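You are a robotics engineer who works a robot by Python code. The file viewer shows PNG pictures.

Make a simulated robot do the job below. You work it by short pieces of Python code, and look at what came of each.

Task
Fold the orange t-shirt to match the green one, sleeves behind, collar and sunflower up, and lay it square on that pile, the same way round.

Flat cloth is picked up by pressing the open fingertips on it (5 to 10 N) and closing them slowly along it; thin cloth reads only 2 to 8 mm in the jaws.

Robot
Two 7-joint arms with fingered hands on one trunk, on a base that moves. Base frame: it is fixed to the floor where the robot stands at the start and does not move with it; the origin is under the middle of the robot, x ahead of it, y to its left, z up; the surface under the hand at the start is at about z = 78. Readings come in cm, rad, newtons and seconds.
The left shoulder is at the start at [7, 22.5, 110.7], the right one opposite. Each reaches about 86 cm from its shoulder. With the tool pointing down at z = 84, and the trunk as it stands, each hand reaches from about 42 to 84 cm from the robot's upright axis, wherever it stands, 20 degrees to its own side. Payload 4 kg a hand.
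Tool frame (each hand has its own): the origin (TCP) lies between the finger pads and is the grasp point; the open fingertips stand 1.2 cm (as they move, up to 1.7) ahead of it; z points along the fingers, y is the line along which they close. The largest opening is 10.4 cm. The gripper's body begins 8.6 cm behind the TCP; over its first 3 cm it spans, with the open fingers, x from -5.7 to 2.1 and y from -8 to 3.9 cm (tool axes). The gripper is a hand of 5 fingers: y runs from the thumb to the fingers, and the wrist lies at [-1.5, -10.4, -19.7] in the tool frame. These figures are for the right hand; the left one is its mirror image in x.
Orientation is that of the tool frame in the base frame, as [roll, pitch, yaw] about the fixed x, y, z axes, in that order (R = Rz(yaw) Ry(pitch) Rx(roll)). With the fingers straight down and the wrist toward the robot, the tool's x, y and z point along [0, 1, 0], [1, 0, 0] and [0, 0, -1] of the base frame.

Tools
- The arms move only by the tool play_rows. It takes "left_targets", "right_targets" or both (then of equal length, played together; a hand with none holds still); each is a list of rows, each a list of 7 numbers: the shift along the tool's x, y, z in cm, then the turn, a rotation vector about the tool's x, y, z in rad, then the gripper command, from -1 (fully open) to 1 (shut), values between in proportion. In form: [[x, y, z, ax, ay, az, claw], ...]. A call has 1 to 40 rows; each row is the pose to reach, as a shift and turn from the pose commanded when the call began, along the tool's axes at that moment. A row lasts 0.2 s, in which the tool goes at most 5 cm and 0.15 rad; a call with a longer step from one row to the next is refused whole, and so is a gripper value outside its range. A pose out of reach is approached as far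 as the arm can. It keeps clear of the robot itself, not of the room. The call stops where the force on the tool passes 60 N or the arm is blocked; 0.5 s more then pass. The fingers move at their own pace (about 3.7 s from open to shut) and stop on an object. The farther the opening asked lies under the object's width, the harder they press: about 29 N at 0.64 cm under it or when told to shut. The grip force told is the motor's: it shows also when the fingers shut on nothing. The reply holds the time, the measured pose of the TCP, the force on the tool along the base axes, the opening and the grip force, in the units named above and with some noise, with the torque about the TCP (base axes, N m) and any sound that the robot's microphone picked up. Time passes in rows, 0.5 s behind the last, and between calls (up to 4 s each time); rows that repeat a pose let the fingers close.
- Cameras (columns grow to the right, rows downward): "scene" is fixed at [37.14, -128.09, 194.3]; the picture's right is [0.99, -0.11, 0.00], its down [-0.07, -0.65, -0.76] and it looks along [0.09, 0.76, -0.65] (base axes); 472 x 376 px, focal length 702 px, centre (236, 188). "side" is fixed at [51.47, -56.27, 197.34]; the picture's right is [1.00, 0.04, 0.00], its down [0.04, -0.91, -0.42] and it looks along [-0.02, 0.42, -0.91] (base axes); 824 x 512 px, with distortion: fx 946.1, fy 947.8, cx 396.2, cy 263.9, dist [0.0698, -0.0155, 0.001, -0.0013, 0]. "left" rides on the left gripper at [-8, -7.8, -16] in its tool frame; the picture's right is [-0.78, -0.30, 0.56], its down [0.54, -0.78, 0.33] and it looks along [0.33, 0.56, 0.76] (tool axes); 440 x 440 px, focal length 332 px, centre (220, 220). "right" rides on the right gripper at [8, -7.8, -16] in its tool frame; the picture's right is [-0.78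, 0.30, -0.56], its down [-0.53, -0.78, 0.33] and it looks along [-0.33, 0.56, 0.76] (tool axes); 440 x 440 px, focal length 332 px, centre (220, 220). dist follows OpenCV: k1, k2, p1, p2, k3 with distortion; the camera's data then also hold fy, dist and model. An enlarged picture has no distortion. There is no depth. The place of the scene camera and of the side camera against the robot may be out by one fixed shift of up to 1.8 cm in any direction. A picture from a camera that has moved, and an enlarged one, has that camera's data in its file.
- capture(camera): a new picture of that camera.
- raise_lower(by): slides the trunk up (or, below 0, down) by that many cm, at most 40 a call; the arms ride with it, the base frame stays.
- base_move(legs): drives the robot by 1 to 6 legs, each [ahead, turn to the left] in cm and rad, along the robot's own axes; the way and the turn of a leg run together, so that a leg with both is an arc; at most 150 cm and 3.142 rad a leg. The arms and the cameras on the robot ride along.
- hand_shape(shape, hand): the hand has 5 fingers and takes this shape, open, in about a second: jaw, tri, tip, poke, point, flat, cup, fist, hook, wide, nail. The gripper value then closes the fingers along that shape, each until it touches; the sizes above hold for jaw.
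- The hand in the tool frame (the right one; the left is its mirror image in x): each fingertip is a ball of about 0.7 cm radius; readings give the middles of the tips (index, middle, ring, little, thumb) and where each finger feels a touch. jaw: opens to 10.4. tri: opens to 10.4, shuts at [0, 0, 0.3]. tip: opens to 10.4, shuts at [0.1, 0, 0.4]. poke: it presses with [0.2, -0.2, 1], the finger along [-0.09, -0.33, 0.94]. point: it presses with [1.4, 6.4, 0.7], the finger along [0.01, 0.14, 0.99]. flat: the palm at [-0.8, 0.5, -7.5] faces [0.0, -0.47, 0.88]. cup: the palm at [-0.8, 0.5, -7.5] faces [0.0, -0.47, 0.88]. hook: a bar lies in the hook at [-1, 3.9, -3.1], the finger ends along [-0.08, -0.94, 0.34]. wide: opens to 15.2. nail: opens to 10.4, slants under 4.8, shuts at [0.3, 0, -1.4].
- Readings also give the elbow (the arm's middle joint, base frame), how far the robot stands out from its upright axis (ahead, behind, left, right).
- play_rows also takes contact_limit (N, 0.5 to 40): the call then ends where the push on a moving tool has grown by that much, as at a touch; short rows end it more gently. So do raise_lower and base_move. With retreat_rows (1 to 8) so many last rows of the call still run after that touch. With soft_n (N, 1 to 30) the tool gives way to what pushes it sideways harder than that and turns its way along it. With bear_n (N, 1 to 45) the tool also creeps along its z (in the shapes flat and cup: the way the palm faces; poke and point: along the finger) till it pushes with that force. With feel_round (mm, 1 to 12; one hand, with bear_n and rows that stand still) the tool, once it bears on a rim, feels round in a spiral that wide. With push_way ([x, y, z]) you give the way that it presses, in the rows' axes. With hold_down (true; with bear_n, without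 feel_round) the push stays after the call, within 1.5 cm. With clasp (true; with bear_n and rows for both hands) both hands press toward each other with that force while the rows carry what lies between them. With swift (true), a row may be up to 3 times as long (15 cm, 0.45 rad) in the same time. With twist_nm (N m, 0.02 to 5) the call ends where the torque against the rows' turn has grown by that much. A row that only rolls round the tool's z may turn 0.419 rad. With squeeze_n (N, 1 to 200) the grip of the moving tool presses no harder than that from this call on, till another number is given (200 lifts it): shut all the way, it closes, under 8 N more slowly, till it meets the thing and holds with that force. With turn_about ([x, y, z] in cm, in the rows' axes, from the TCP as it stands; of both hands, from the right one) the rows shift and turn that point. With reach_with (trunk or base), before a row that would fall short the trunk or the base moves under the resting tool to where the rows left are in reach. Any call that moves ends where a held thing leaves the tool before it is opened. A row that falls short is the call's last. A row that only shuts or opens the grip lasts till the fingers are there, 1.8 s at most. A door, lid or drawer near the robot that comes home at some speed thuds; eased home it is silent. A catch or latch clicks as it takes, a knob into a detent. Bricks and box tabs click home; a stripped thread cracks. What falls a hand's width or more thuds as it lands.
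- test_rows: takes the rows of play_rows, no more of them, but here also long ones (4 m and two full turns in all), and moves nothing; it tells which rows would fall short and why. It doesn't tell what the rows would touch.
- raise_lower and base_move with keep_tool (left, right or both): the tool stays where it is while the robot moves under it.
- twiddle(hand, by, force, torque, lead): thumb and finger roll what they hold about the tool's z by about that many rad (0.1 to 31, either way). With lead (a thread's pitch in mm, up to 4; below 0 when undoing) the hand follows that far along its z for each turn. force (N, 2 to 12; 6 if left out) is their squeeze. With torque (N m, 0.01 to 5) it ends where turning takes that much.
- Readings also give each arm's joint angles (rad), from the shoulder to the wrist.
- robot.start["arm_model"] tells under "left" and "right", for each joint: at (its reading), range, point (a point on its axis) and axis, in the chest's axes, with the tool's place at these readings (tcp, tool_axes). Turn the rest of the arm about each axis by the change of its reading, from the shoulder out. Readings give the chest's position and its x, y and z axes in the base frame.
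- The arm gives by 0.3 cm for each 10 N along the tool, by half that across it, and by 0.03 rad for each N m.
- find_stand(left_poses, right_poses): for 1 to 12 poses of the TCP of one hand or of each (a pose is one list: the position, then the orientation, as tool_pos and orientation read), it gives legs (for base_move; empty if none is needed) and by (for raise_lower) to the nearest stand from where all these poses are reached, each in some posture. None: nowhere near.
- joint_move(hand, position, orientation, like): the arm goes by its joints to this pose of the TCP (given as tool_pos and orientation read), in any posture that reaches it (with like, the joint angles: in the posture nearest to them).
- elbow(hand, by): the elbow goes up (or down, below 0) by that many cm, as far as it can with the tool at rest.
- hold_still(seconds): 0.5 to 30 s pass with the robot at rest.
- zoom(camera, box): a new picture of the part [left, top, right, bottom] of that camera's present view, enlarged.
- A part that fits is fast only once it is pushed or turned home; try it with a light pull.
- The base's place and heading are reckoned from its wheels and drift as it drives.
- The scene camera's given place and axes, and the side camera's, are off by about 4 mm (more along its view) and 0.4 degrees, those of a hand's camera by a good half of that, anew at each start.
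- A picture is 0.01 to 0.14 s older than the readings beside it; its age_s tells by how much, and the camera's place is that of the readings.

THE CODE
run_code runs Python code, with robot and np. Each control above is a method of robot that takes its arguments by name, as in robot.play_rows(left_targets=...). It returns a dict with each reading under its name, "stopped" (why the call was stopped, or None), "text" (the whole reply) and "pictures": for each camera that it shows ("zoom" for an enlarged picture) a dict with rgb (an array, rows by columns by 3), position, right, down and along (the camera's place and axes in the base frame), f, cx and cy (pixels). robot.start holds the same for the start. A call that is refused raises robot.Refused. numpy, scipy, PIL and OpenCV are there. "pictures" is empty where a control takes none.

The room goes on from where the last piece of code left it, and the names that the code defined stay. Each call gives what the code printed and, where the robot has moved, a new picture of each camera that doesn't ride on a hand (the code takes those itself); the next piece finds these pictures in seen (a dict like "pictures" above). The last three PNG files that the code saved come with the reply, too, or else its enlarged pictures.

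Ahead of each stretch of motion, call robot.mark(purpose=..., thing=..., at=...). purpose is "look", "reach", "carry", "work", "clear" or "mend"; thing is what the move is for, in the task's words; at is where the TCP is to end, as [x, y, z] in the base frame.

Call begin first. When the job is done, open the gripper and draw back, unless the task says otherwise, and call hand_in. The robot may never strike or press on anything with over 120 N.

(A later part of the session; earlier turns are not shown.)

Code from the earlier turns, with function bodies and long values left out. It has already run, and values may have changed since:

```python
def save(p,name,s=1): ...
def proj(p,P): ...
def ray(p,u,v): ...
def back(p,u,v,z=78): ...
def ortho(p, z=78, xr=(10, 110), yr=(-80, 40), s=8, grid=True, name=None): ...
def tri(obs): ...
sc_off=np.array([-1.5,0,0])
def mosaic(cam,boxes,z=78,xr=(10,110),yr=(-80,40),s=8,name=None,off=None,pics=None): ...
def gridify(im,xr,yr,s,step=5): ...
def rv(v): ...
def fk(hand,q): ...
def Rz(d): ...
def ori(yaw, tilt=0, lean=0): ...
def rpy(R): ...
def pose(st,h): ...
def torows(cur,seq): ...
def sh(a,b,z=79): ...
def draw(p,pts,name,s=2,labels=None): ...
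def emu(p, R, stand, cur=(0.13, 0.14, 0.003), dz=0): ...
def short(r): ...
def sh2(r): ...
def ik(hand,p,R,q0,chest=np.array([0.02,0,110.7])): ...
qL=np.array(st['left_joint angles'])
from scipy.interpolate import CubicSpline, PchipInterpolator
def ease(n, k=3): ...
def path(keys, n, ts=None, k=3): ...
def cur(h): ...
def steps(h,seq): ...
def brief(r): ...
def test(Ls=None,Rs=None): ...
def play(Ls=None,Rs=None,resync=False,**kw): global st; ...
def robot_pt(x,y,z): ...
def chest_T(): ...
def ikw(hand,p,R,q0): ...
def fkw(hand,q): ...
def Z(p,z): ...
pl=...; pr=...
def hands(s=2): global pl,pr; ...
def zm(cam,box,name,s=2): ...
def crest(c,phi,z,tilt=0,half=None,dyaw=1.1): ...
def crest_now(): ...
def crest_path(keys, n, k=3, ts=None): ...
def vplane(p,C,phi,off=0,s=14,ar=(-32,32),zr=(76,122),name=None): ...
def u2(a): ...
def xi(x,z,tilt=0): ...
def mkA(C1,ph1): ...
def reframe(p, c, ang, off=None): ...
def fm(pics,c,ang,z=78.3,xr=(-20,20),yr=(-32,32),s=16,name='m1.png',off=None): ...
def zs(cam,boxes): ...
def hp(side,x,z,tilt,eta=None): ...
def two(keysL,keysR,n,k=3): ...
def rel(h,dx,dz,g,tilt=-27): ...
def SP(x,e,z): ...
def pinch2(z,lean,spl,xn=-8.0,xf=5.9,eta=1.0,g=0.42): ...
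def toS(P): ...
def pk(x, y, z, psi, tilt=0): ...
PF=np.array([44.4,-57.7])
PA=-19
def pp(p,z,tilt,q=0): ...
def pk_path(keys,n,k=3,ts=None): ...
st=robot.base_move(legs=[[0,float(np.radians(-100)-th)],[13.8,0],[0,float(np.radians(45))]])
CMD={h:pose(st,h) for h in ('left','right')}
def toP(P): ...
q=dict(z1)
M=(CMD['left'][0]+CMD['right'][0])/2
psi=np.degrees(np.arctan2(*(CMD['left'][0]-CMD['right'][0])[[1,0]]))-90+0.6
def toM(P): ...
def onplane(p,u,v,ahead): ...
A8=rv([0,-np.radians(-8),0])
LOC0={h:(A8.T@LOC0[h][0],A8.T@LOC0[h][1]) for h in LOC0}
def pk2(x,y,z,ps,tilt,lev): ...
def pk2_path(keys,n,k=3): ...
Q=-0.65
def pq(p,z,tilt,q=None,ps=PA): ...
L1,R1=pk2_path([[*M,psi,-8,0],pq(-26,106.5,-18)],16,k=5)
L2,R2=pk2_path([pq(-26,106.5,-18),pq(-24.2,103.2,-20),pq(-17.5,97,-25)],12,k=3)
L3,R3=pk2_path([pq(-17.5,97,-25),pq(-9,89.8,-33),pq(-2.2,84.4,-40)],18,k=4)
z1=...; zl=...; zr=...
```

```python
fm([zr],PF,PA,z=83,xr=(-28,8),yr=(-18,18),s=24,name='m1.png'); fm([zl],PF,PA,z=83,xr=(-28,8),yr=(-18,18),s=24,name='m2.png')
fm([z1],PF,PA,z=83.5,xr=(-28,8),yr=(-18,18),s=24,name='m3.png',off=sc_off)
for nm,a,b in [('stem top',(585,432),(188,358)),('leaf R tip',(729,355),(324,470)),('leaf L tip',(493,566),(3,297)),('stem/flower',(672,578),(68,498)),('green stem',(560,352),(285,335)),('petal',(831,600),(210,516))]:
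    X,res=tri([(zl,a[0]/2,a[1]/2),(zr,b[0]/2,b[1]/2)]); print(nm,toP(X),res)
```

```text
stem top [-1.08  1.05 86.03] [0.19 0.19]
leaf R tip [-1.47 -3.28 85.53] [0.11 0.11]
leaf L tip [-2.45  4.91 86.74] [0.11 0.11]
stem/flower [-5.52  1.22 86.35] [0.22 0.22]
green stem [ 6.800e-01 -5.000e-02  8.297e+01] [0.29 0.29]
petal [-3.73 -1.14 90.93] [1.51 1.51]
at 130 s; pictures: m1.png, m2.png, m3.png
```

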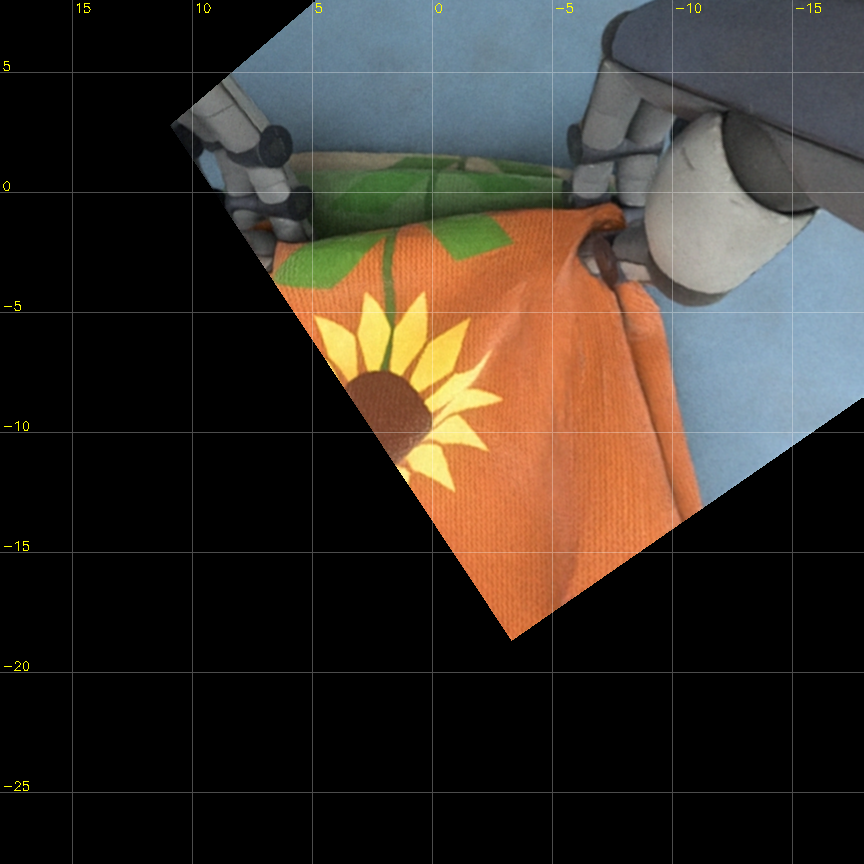

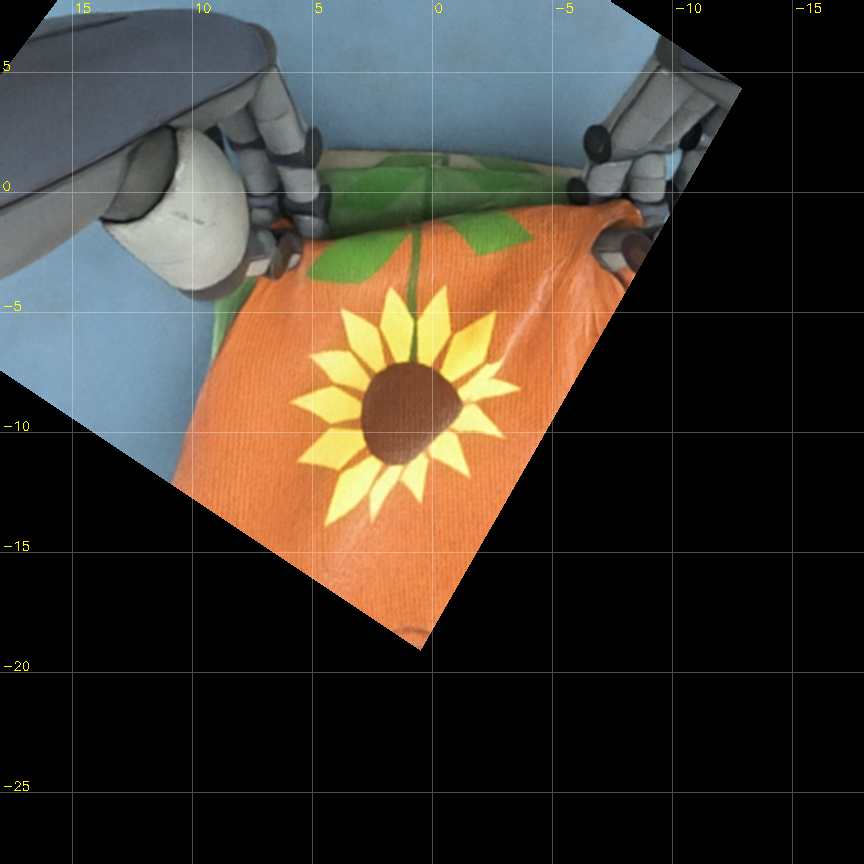

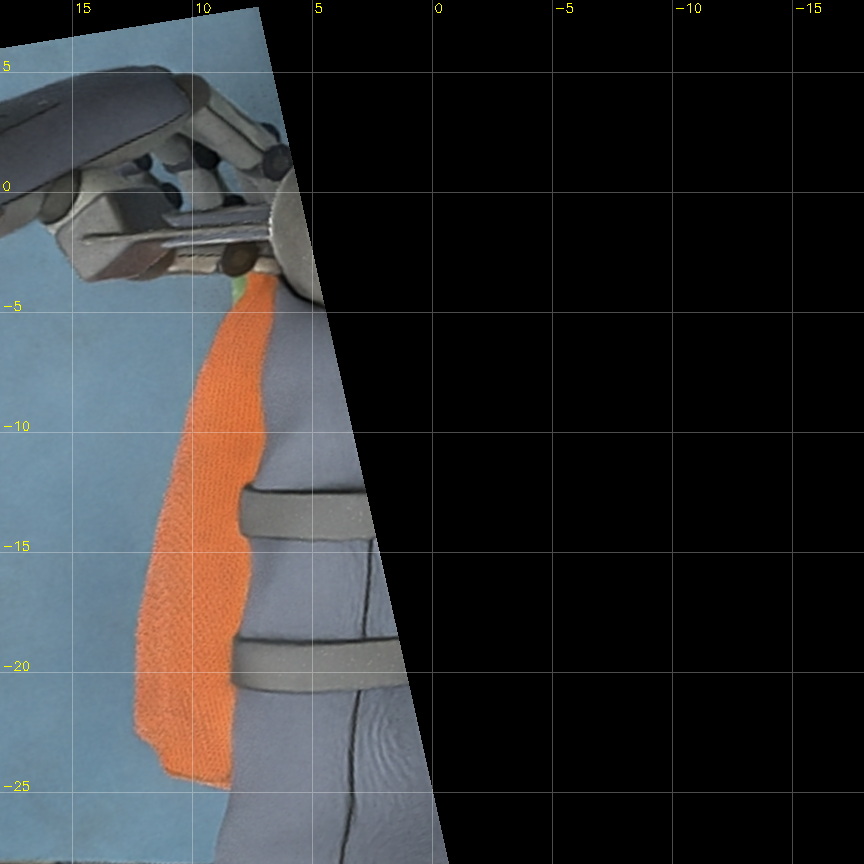

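```python
PD=np.r_[u2(PA),0]; QD=np.r_[u2(PA+90),0]
def sft(h,dp,dq,dz,g=1.0,R=None): return (CMD[h][0]+dp*PD+dq*QD+[0,0,dz],CMD[h][1] if R is None else R,g)
L4=path([cur('left'),sft('left',1.3,0.25,0.8),sft('left',2.5,0.5,-0.2)],8,k=2)
R4=path([cur('right'),sft('right',0.8,-0.15,0.8),sft('right',1.5,-0.3,-0.2)],8,k=2)
if test(L4,R4):
    play(L4,R4)
    zr=robot.capture(camera='right')['pictures']['right']; zl=robot.capture(camera='left')['pictures']['left']
    z1=zm('scene',[90,260,290,376],'z1.png')
    fm([zr],PF,PA,z=83,xr=(-28,8),yr=(-18,18),s=24,name='m1.png'); fm([zl],PF,PA,z=83,xr=(-28,8),yr=(-18,18),s=24,name='m2.png')
    fm([z1],PF,PA,z=83.5,xr=(-28,8),yr=(-18,18),s=24,name='m3.png',off=sc_off)
```

```text
L steps (np.float64(0.53), 0.0)
R steps (np.float64(0.41), 0.0)
ok
{'stopped': None, 'time_s': 136.6, 'left_tool_pos': [46.81, -51.6, 84.21], 'left_force': [-1.6, -0.2, 1.9], 'left_opening': 0.11, 'left_gripper_force': 28.4, 'right_tool_pos': [41.28, -64.65, 84.26], 'right_force': [0.5, 1.3, -0.9], 'right_opening': 0.08, 'right_gripper_force': 13.0}
wall 39.5
at 137 s; pictures: scene, side, m1.png, m2.png, m3.png
```

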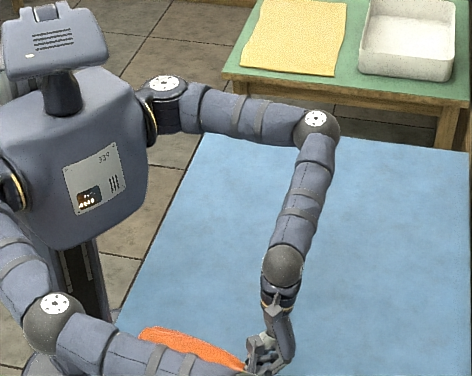

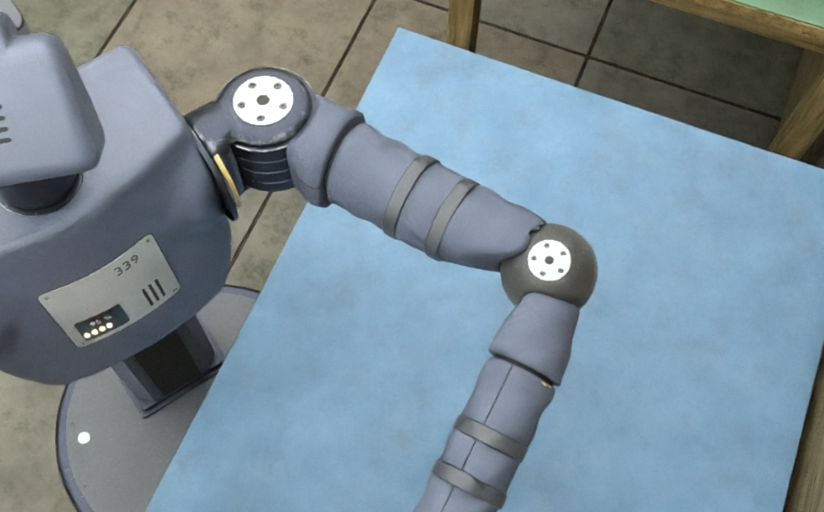

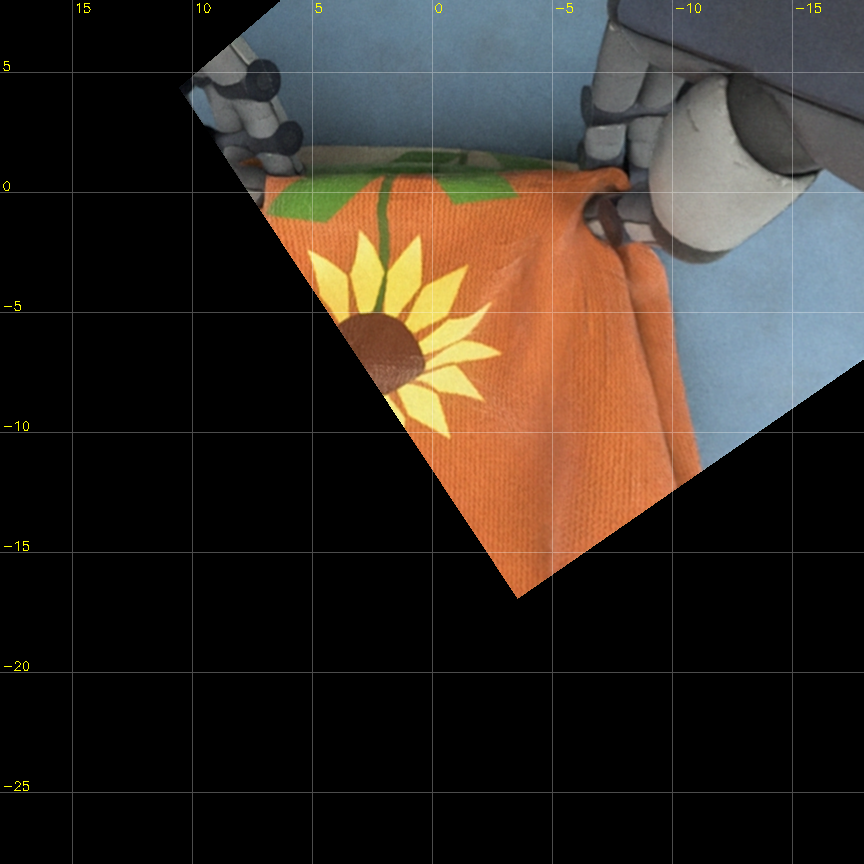

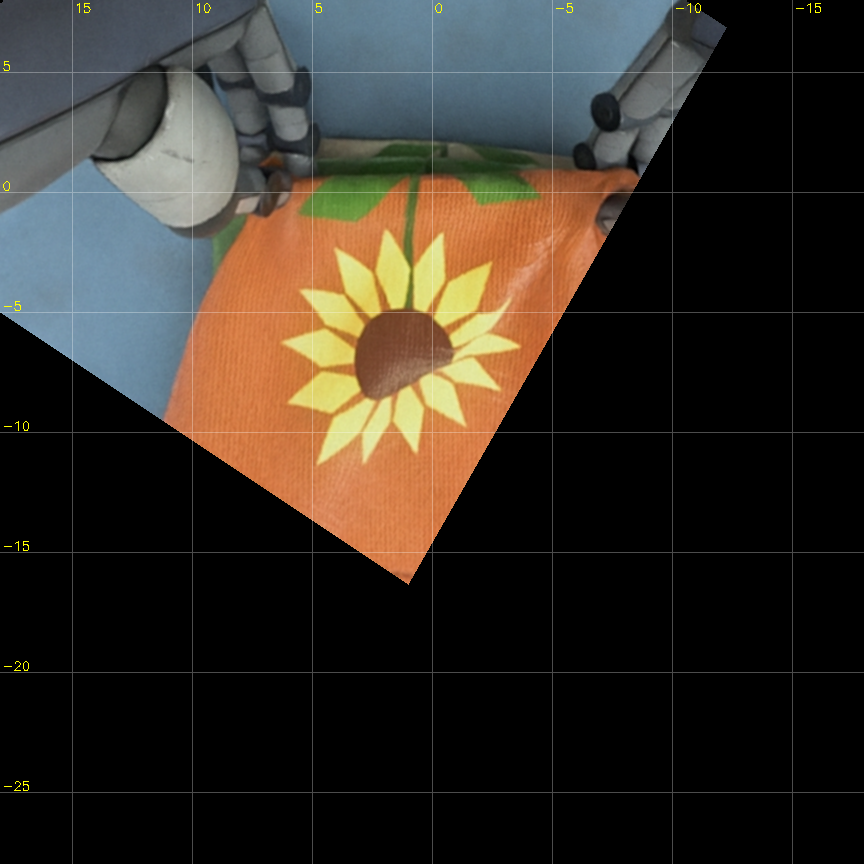

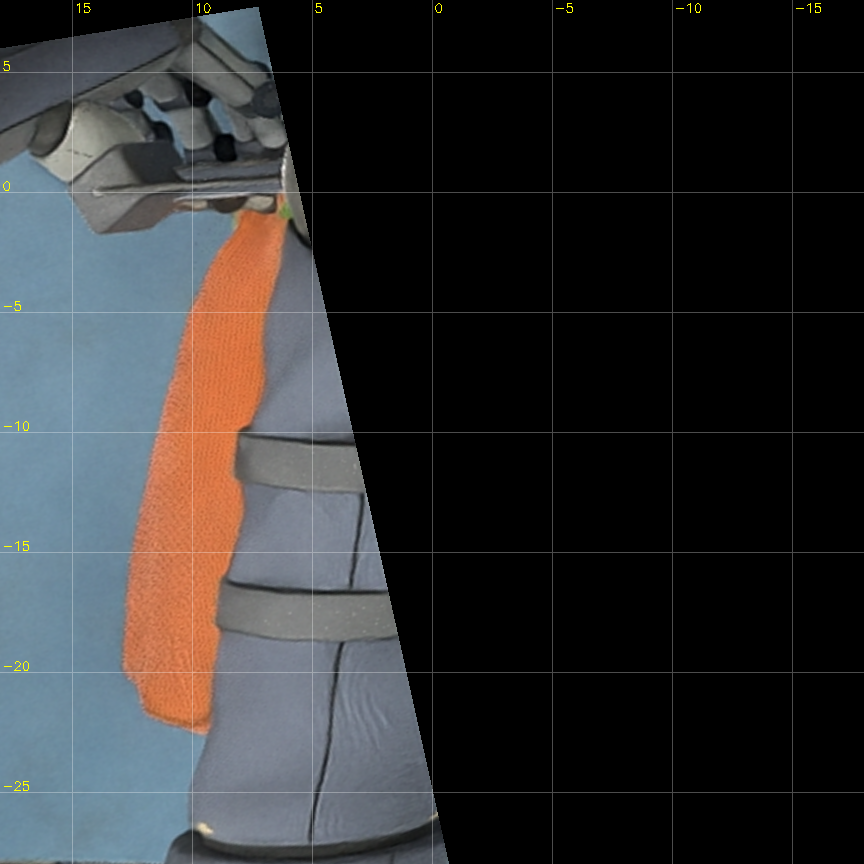

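```python
prof=[(0,-.1,.8),(0,-.2,.6),(0,-.2,.4),(0,-.2,.25),(0,-.1,.25),(.1,0,.25),(.3,.4,.25),(.6,1.2,.25),(.8,2.5,.25),(.8,4.5,.25),(.3,7,.25),(-.7,9.5,.25),(-2,12,.25),(-3.4,14.3,.25),(-4.6,16,.25),(-5.5,17.2,.25),(-6,18,.25)]
L5=[sft('left',a,0,b,g) for a,b,g in prof]; R5=[sft('right',a,0,b,g) for a,b,g in prof]
robot.mark(purpose='clear',thing='orange t-shirt',at=[float(v) for v in R5[-1][0]])
if test(L5,R5):
    play(L5,R5); hands()
    z1=zm('scene',[90,260,290,376],'z1.png')
```

```text
L steps (np.float64(2.82), 0.0)
R steps (np.float64(2.82), 0.0)
ok
{'stopped': None, 'time_s': 142.0, 'left_tool_pos': [41.06, -49.63, 102.19], 'left_force': [0.6, 0.4, 1.6], 'left_opening': 3.76, 'left_gripper_force': 0.0, 'right_tool_pos': [35.54, -62.77, 102.19], 'right_force': [0.2, 1.5, -1.4], 'right_opening': 3.72, 'right_gripper_force': 0.1}
wall 65.8
at 142 s; pictures: scene, side, l.png, r.png, z1.png
```

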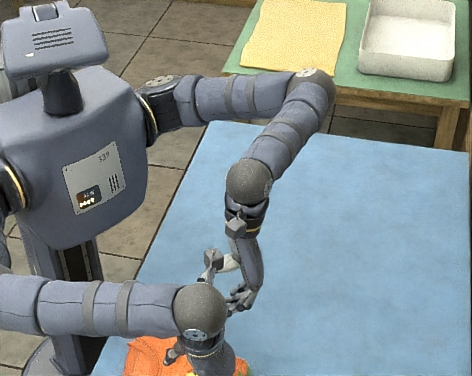

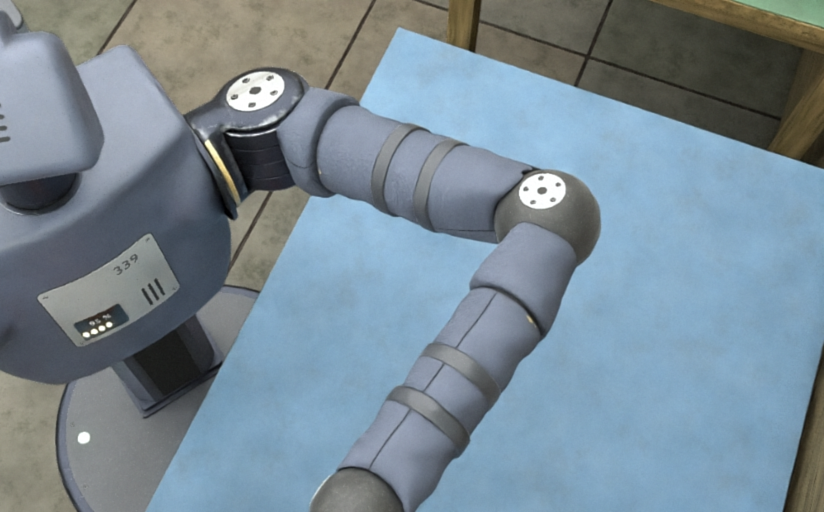

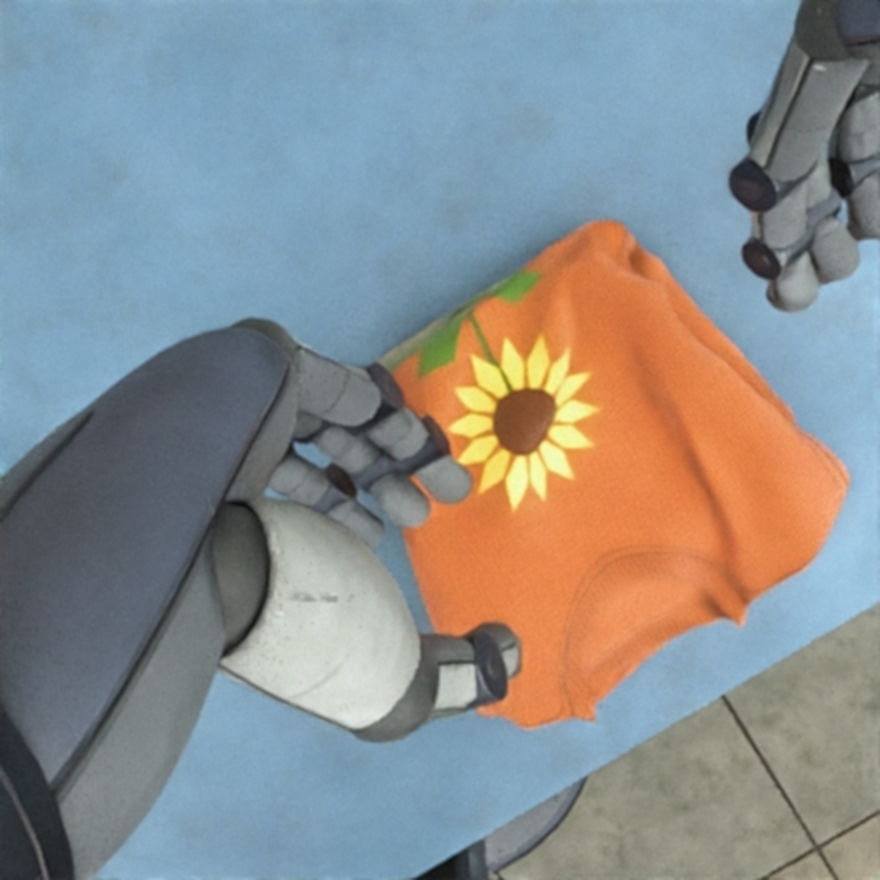

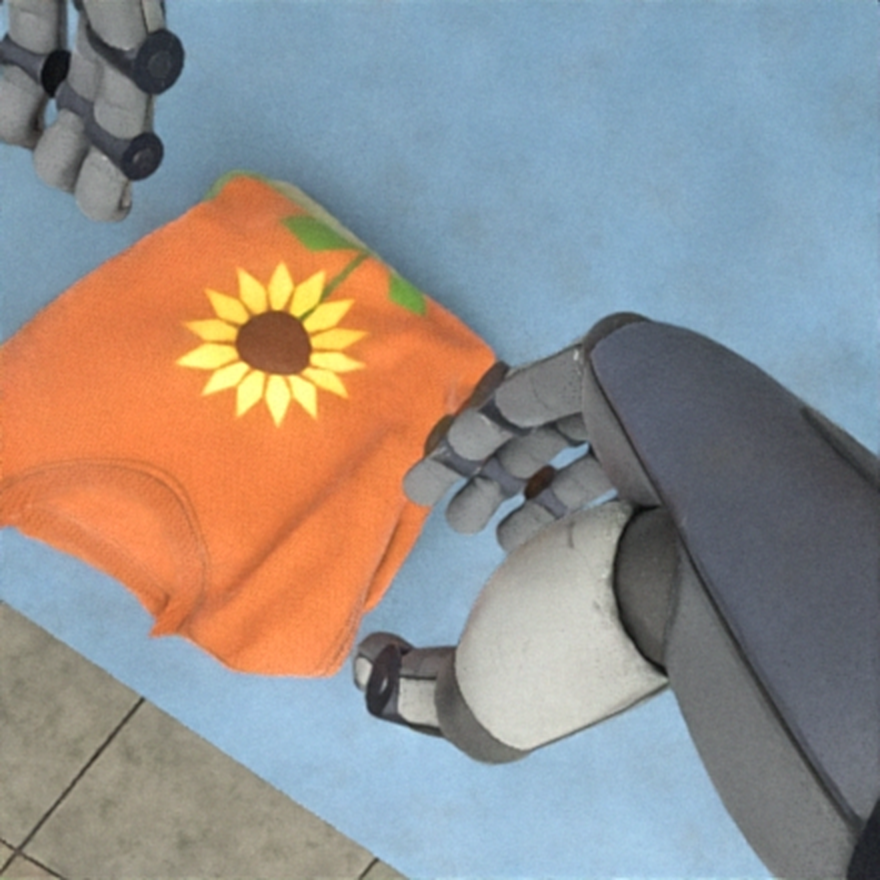

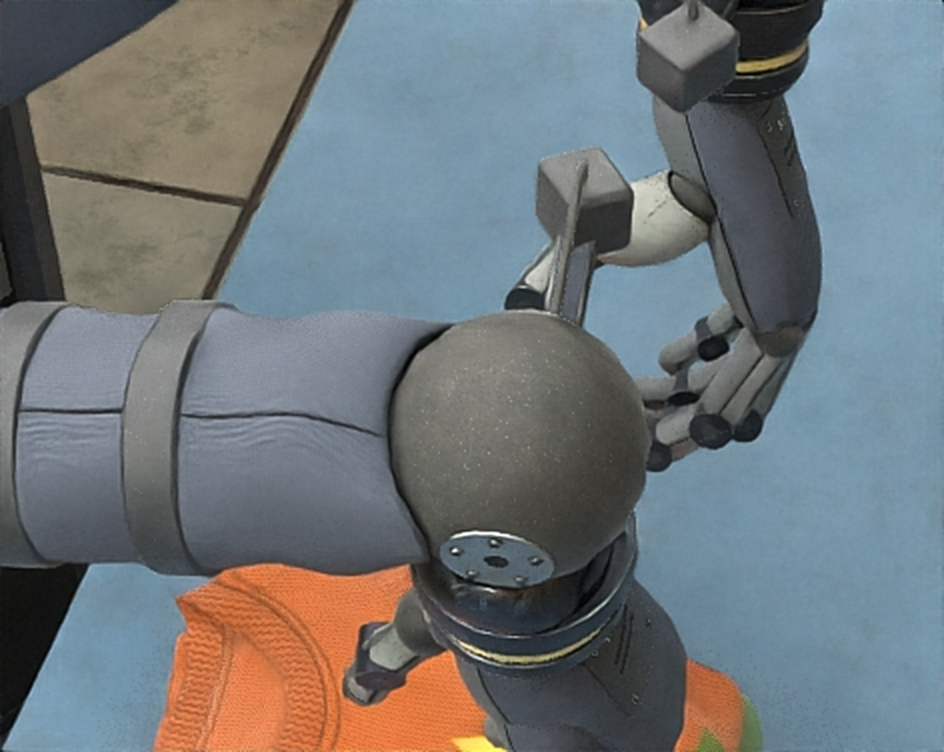

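```python
zl=zs('left',[[160,95,440,375]]); zr=zs('right',[[0,70,280,350]])
fm(zl,PF,PA,z=83.5,xr=(-28,6),yr=(-17,17),s=26,name='m1.png'); fm(zr,PF,PA,z=83.5,xr=(-28,6),yr=(-17,17),s=26,name='m2.png')
for nm,a,b in [('flower c',(524,421),(274,342)),('collar tip R',(741,625),(153,636)),('stem top',(468,313),(365,256)),('petal',(513,514),(177,363)),('shoulder R',(848,480),(335,674)),('collar seam',(608,556),(140,462))]:
    X,res=tri([(pl,a[0]/2,a[1]/2),(pr,b[0]/2,b[1]/2)]); print(nm,toP(X),res)
q=dict(z1); q['position']=z1['position']+sc_off
X,res=tri([(pl,594/2,720/2),(q,177/2,600/2)]); print('collar tip L',toP(X),res)
save(zl[0],'z1.png',2)
```

```text
flower c [-5.73  1.65 86.81] [0.09 0.09]
collar tip R [-22.74  -2.49  84.72] [0.26 0.26]
stem top [ 0.54  0.92 84.88] [0.08 0.08]
petal [-9.53  4.77 86.67] [0.07 0.07]
shoulder R [-19.24 -12.12  83.63] [0.16 0.16]
collar seam [-12.21   2.16  92.67] [0.37 0.37]
collar tip L [-23.9    7.7   83.07] [0.23 0.23]
at 142 s; pictures: m1.png, m2.png, z1.png
```

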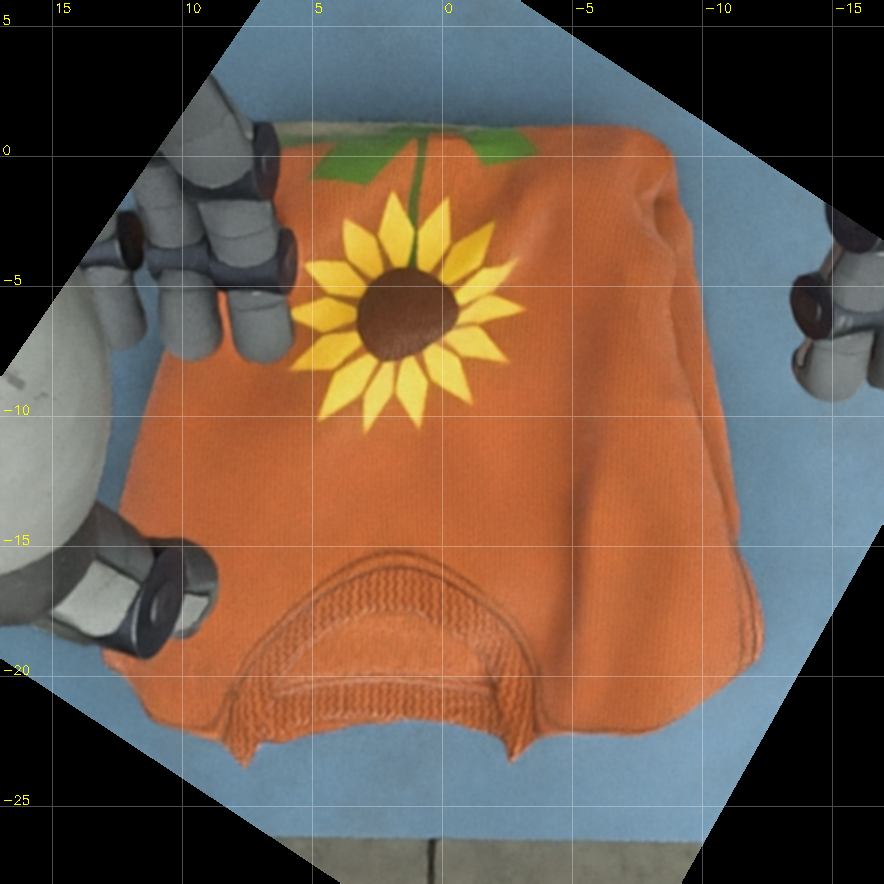

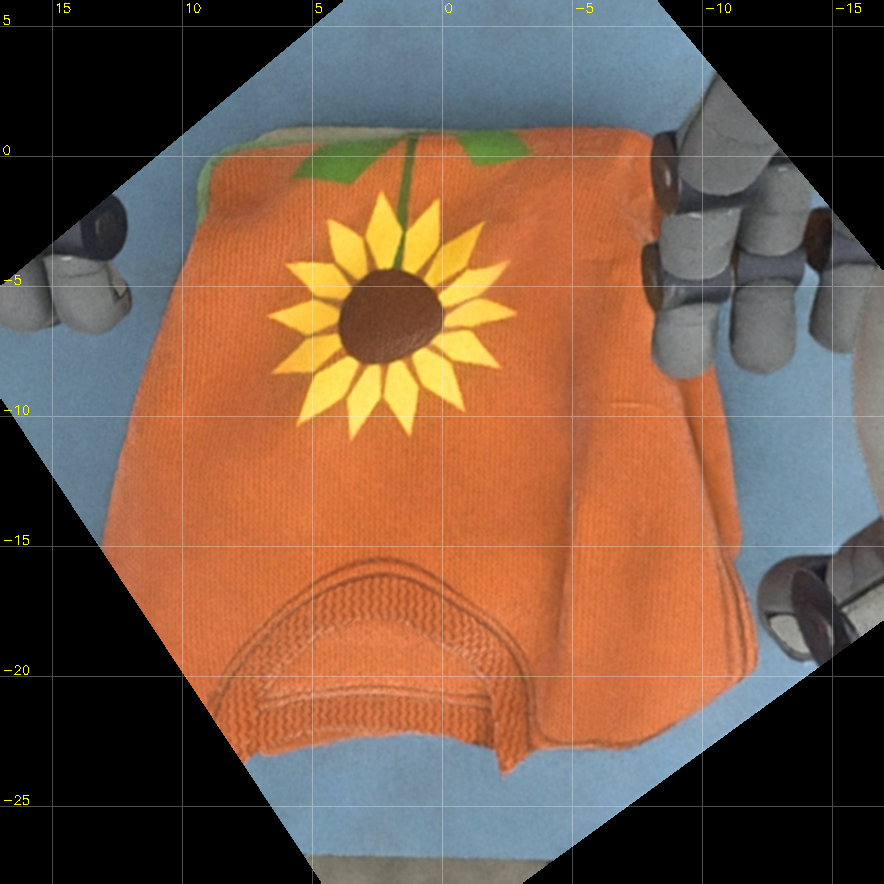

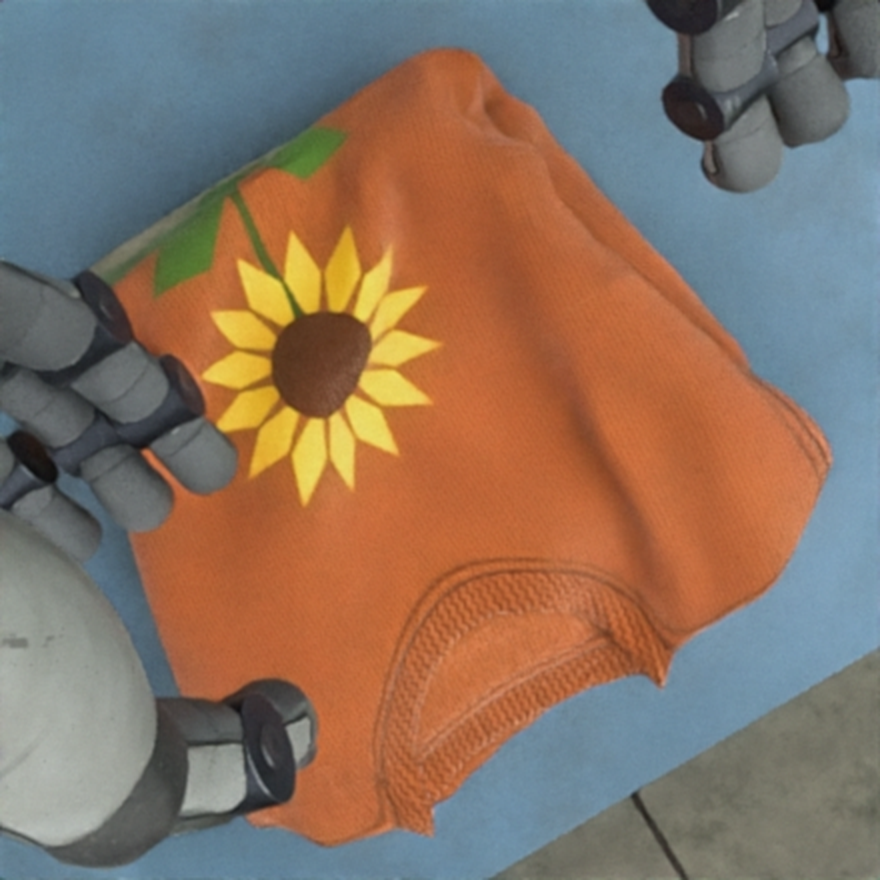

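```python
def PP(p,q,z): return np.r_[PF+p*u2(PA)+q*u2(PA+90),z]
bx_,by_,th=st['robot x, y, heading']
def UV(P): return np.round([np.asarray(P)[:2]@u2(-20),np.asarray(P)[:2]@u2(70)],1)
def WT(u,v,z): return np.r_[u*u2(-20)+v*u2(70),z]
for dist,hd2 in [(25,-68),(25,-60),(22,-62),(22,-53),(25,-53)]:
    pos=np.array([bx_,by_])-dist*u2(np.degrees(th)); S=(pos[0],pos[1],hd2)
    ms=[]
    for p,z,tl in ((-28,86,50),(-19,83.5,50),(-10,105,30),(-10,130,30)):
        for h,qq,yw in (('left',10,PA-10),('right',-9.5,PA+15)):
            q,e,mg,el=ik(h,*emu(PP(p,qq,z),ori(yw,tl),S),qL); ms.append(round(min(mg.min(),q[3]-.4),2) if e<.05 else -1)
    print(dist,hd2,pos.round(1),UV(pos),ms)
```

```text
25 -68 [-1.4  9.9] [-4.7  8.9] [np.float64(0.2), np.float64(0.62), np.float64(0.34), np.float64(-0.04), np.float64(0.29), -1, np.float64(0.3), -1]
25 -60 [-1.4  9.9] [-4.7  8.9] [np.float64(0.14), np.float64(0.8), np.float64(0.27), np.float64(0.37), np.float64(0.34), -1, np.float64(0.35), -1]
22 -62 [0.4 7.5] [-2.2  7.2] [np.float64(0.14), np.float64(0.78), np.float64(0.28), np.float64(0.54), np.float64(0.3), np.float64(0.22), np.float64(0.31), -1]
22 -53 [0.4 7.5] [-2.2  7.2] [np.float64(0.06), np.float64(1.05), np.float64(0.2), np.float64(0.75), np.float64(0.34), np.float64(0.55), np.float64(0.32), -1]
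25 -53 [-1.4  9.9] [-4.7  8.9] [np.float64(0.07), np.float64(0.92), np.float64(0.2), np.float64(0.56), np.float64(0.37), np.float64(0.28), np.float64(0.25), -1]
at 142 s; pictures: none, as the robot has not moved
```

```python
robot.mark(purpose='mend',thing='orange t-shirt',at=[float(v) for v in PP(-19.5,-9.5,83.5)])
st=robot.base_move(legs=[[-22,-0.0],[0,-0.08]]); brief(st); print(st['robot x, y, heading'])
CMD={h:pose(st,h) for h in ('left','right')}
print(toP(CMD['left'][0]),toP(CMD['right'][0]))
n=20
gl=(PP(-30,10.5,87),ori(PA-12,42),0.1); gr=(PP(-30,-9.5,87),ori(PA+12,42),0.1)
Ls=path([cur('left'),gl],n); Rs=path([cur('right'),gr],n)
print('cam gap',min(np.linalg.norm((a[0]+a[1]@[-8.5,-8.7,-17.3])-(b[0]+b[1]@[8.5,-8.7,-17.3])) for a,b in zip(Ls,Rs)))
if test(Ls,Rs):
    play(Ls,Rs); hands()
```

```text
{'stopped': None, 'time_s': 144.7, 'left_tool_pos': [24.44, -33.68, 102.17], 'left_force': [-1.8, -1.5, 0.4], 'left_opening': 3.76, 'left_gripper_force': 0.1, 'right_tool_pos': [17.96, -46.32, 102.18], 'right_force': [0.9, 0.5, -0.9], 'right_opening': 3.72, 'right_gripper_force': 0.1}
[0.45, 7.85, -1.001]
[-26.69  16.21 102.17] [-28.7    2.15 102.18]
cam gap 6.891604401511581
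L steps (np.float64(0.97), 0.086)
R steps (np.float64(1.13), 0.085)
{'left hand would fall short': "row 19, 20 (row 19: the arm would meet the robot's body; short by 0.6 cm and 0.052 rad; the last pose is in reach with the trunk moved by -25.0 cm; with reach_with the robot looks for a place from which the rows are in reach)"}
at 145 s; pictures: scene, side
```

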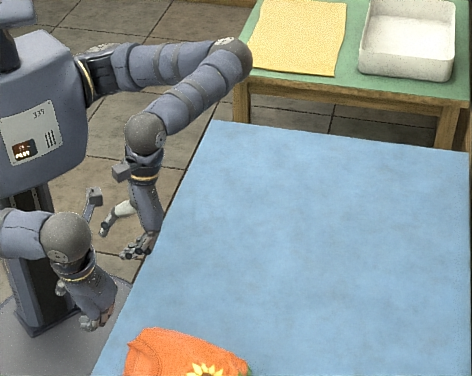

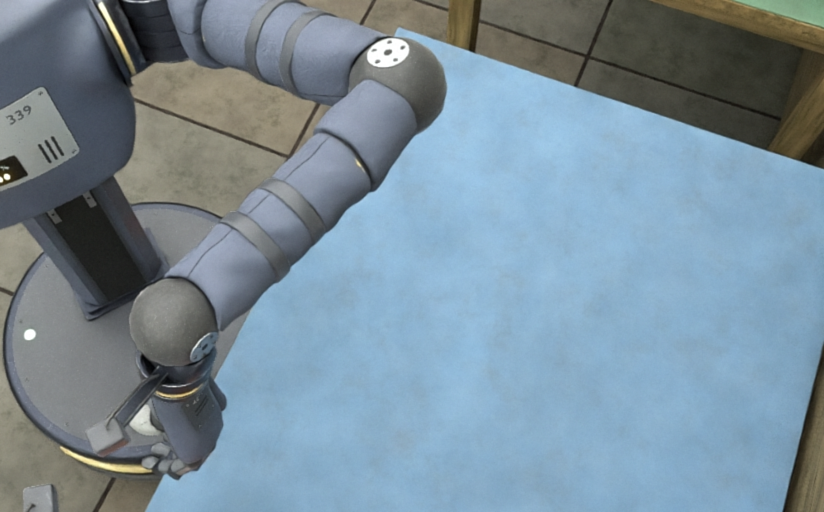

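```python
gl=(PP(-28.5,13,87),ori(PA-25,42),0.1); gr=(PP(-29,-11,87),ori(PA+15,42),0.1)
Ls=path([cur('left'),gl],n); Rs=path([cur('right'),gr],n)
if test(Ls+[(PP(-20,10,83.5),ori(PA-25,42),0.1)],Rs+[(PP(-19.5,-9,83.5),ori(PA+15,42),0.1)]):
    play(Ls,Rs); hands()
    z1=zm('scene',[90,290,270,376],'z1.png')
```

```text
L steps (np.float64(9.67), 0.086)
R steps (np.float64(10.32), 0.085)
ok
{'stopped': None, 'time_s': 149.3, 'left_tool_pos': [21.62, -36.18, 87.03], 'left_force': [-0.2, -2.1, -0.5], 'left_opening': 4.56, 'left_gripper_force': 0.1, 'right_tool_pos': [13.3, -58.64, 86.99], 'right_force': [0.9, -0.1, 2.2], 'right_opening': 4.45, 'right_gripper_force': 0.0}
wall 3.9
at 149 s; pictures: scene, side, l.png, r.png, z1.png
```

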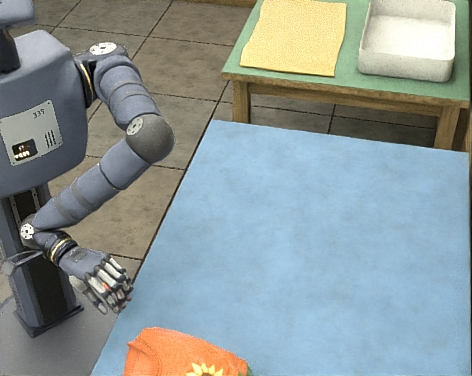

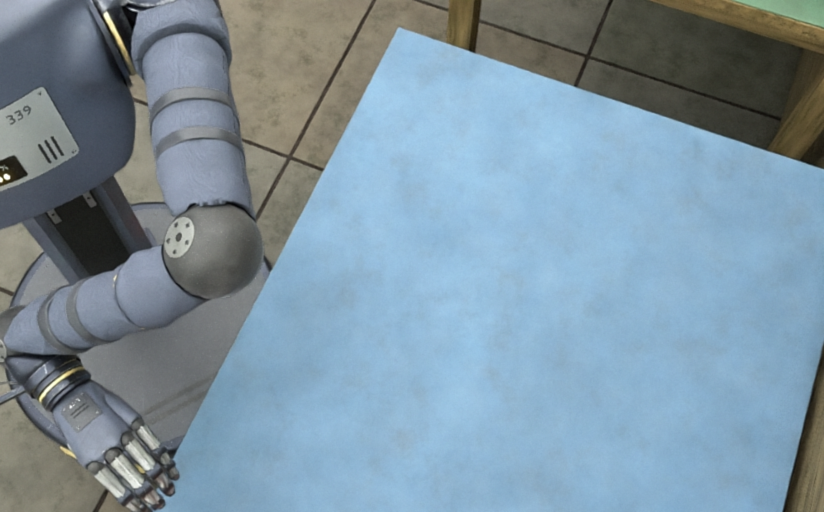

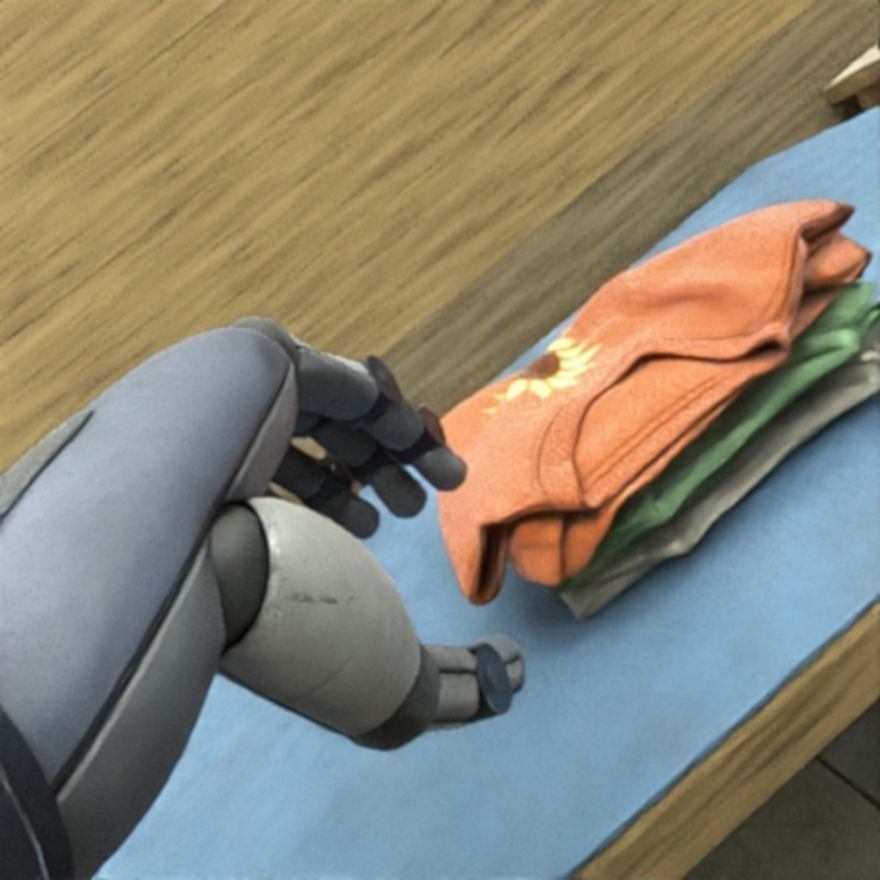

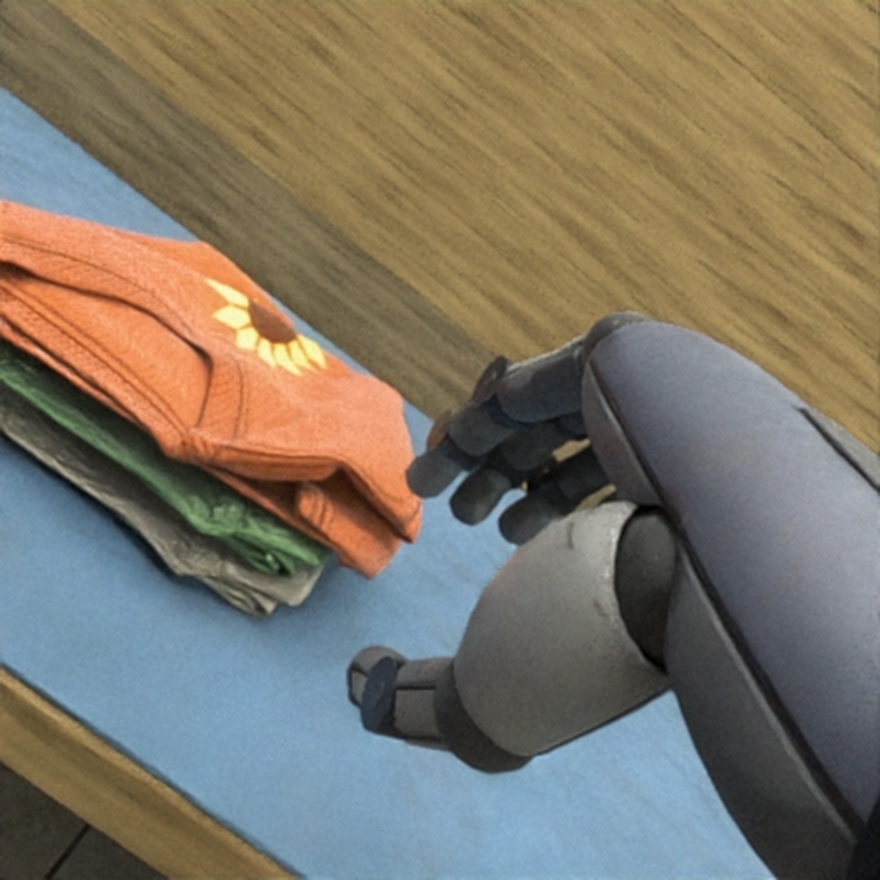

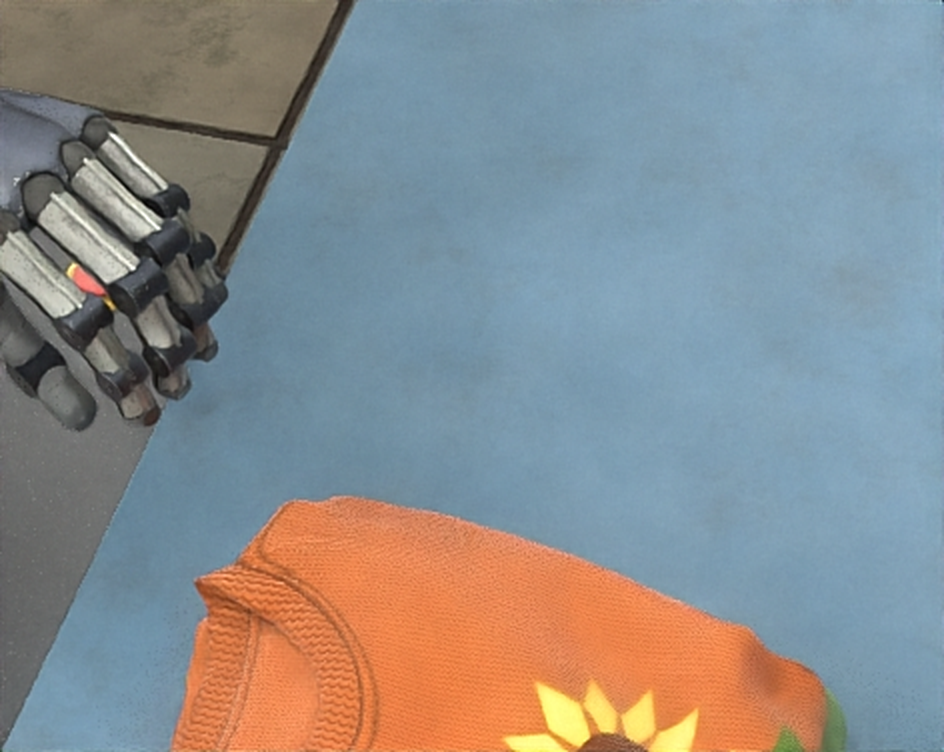

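```python
zl1=zm('left',[210,210,330,330],'z1.png'); zr1=zm('right',[90,190,220,320],'z2.png'); zl2=zm('left',[330,85,440,195],'z3.png')
```

```text
at 149 s; pictures: z1.png, z2.png, z3.png
```

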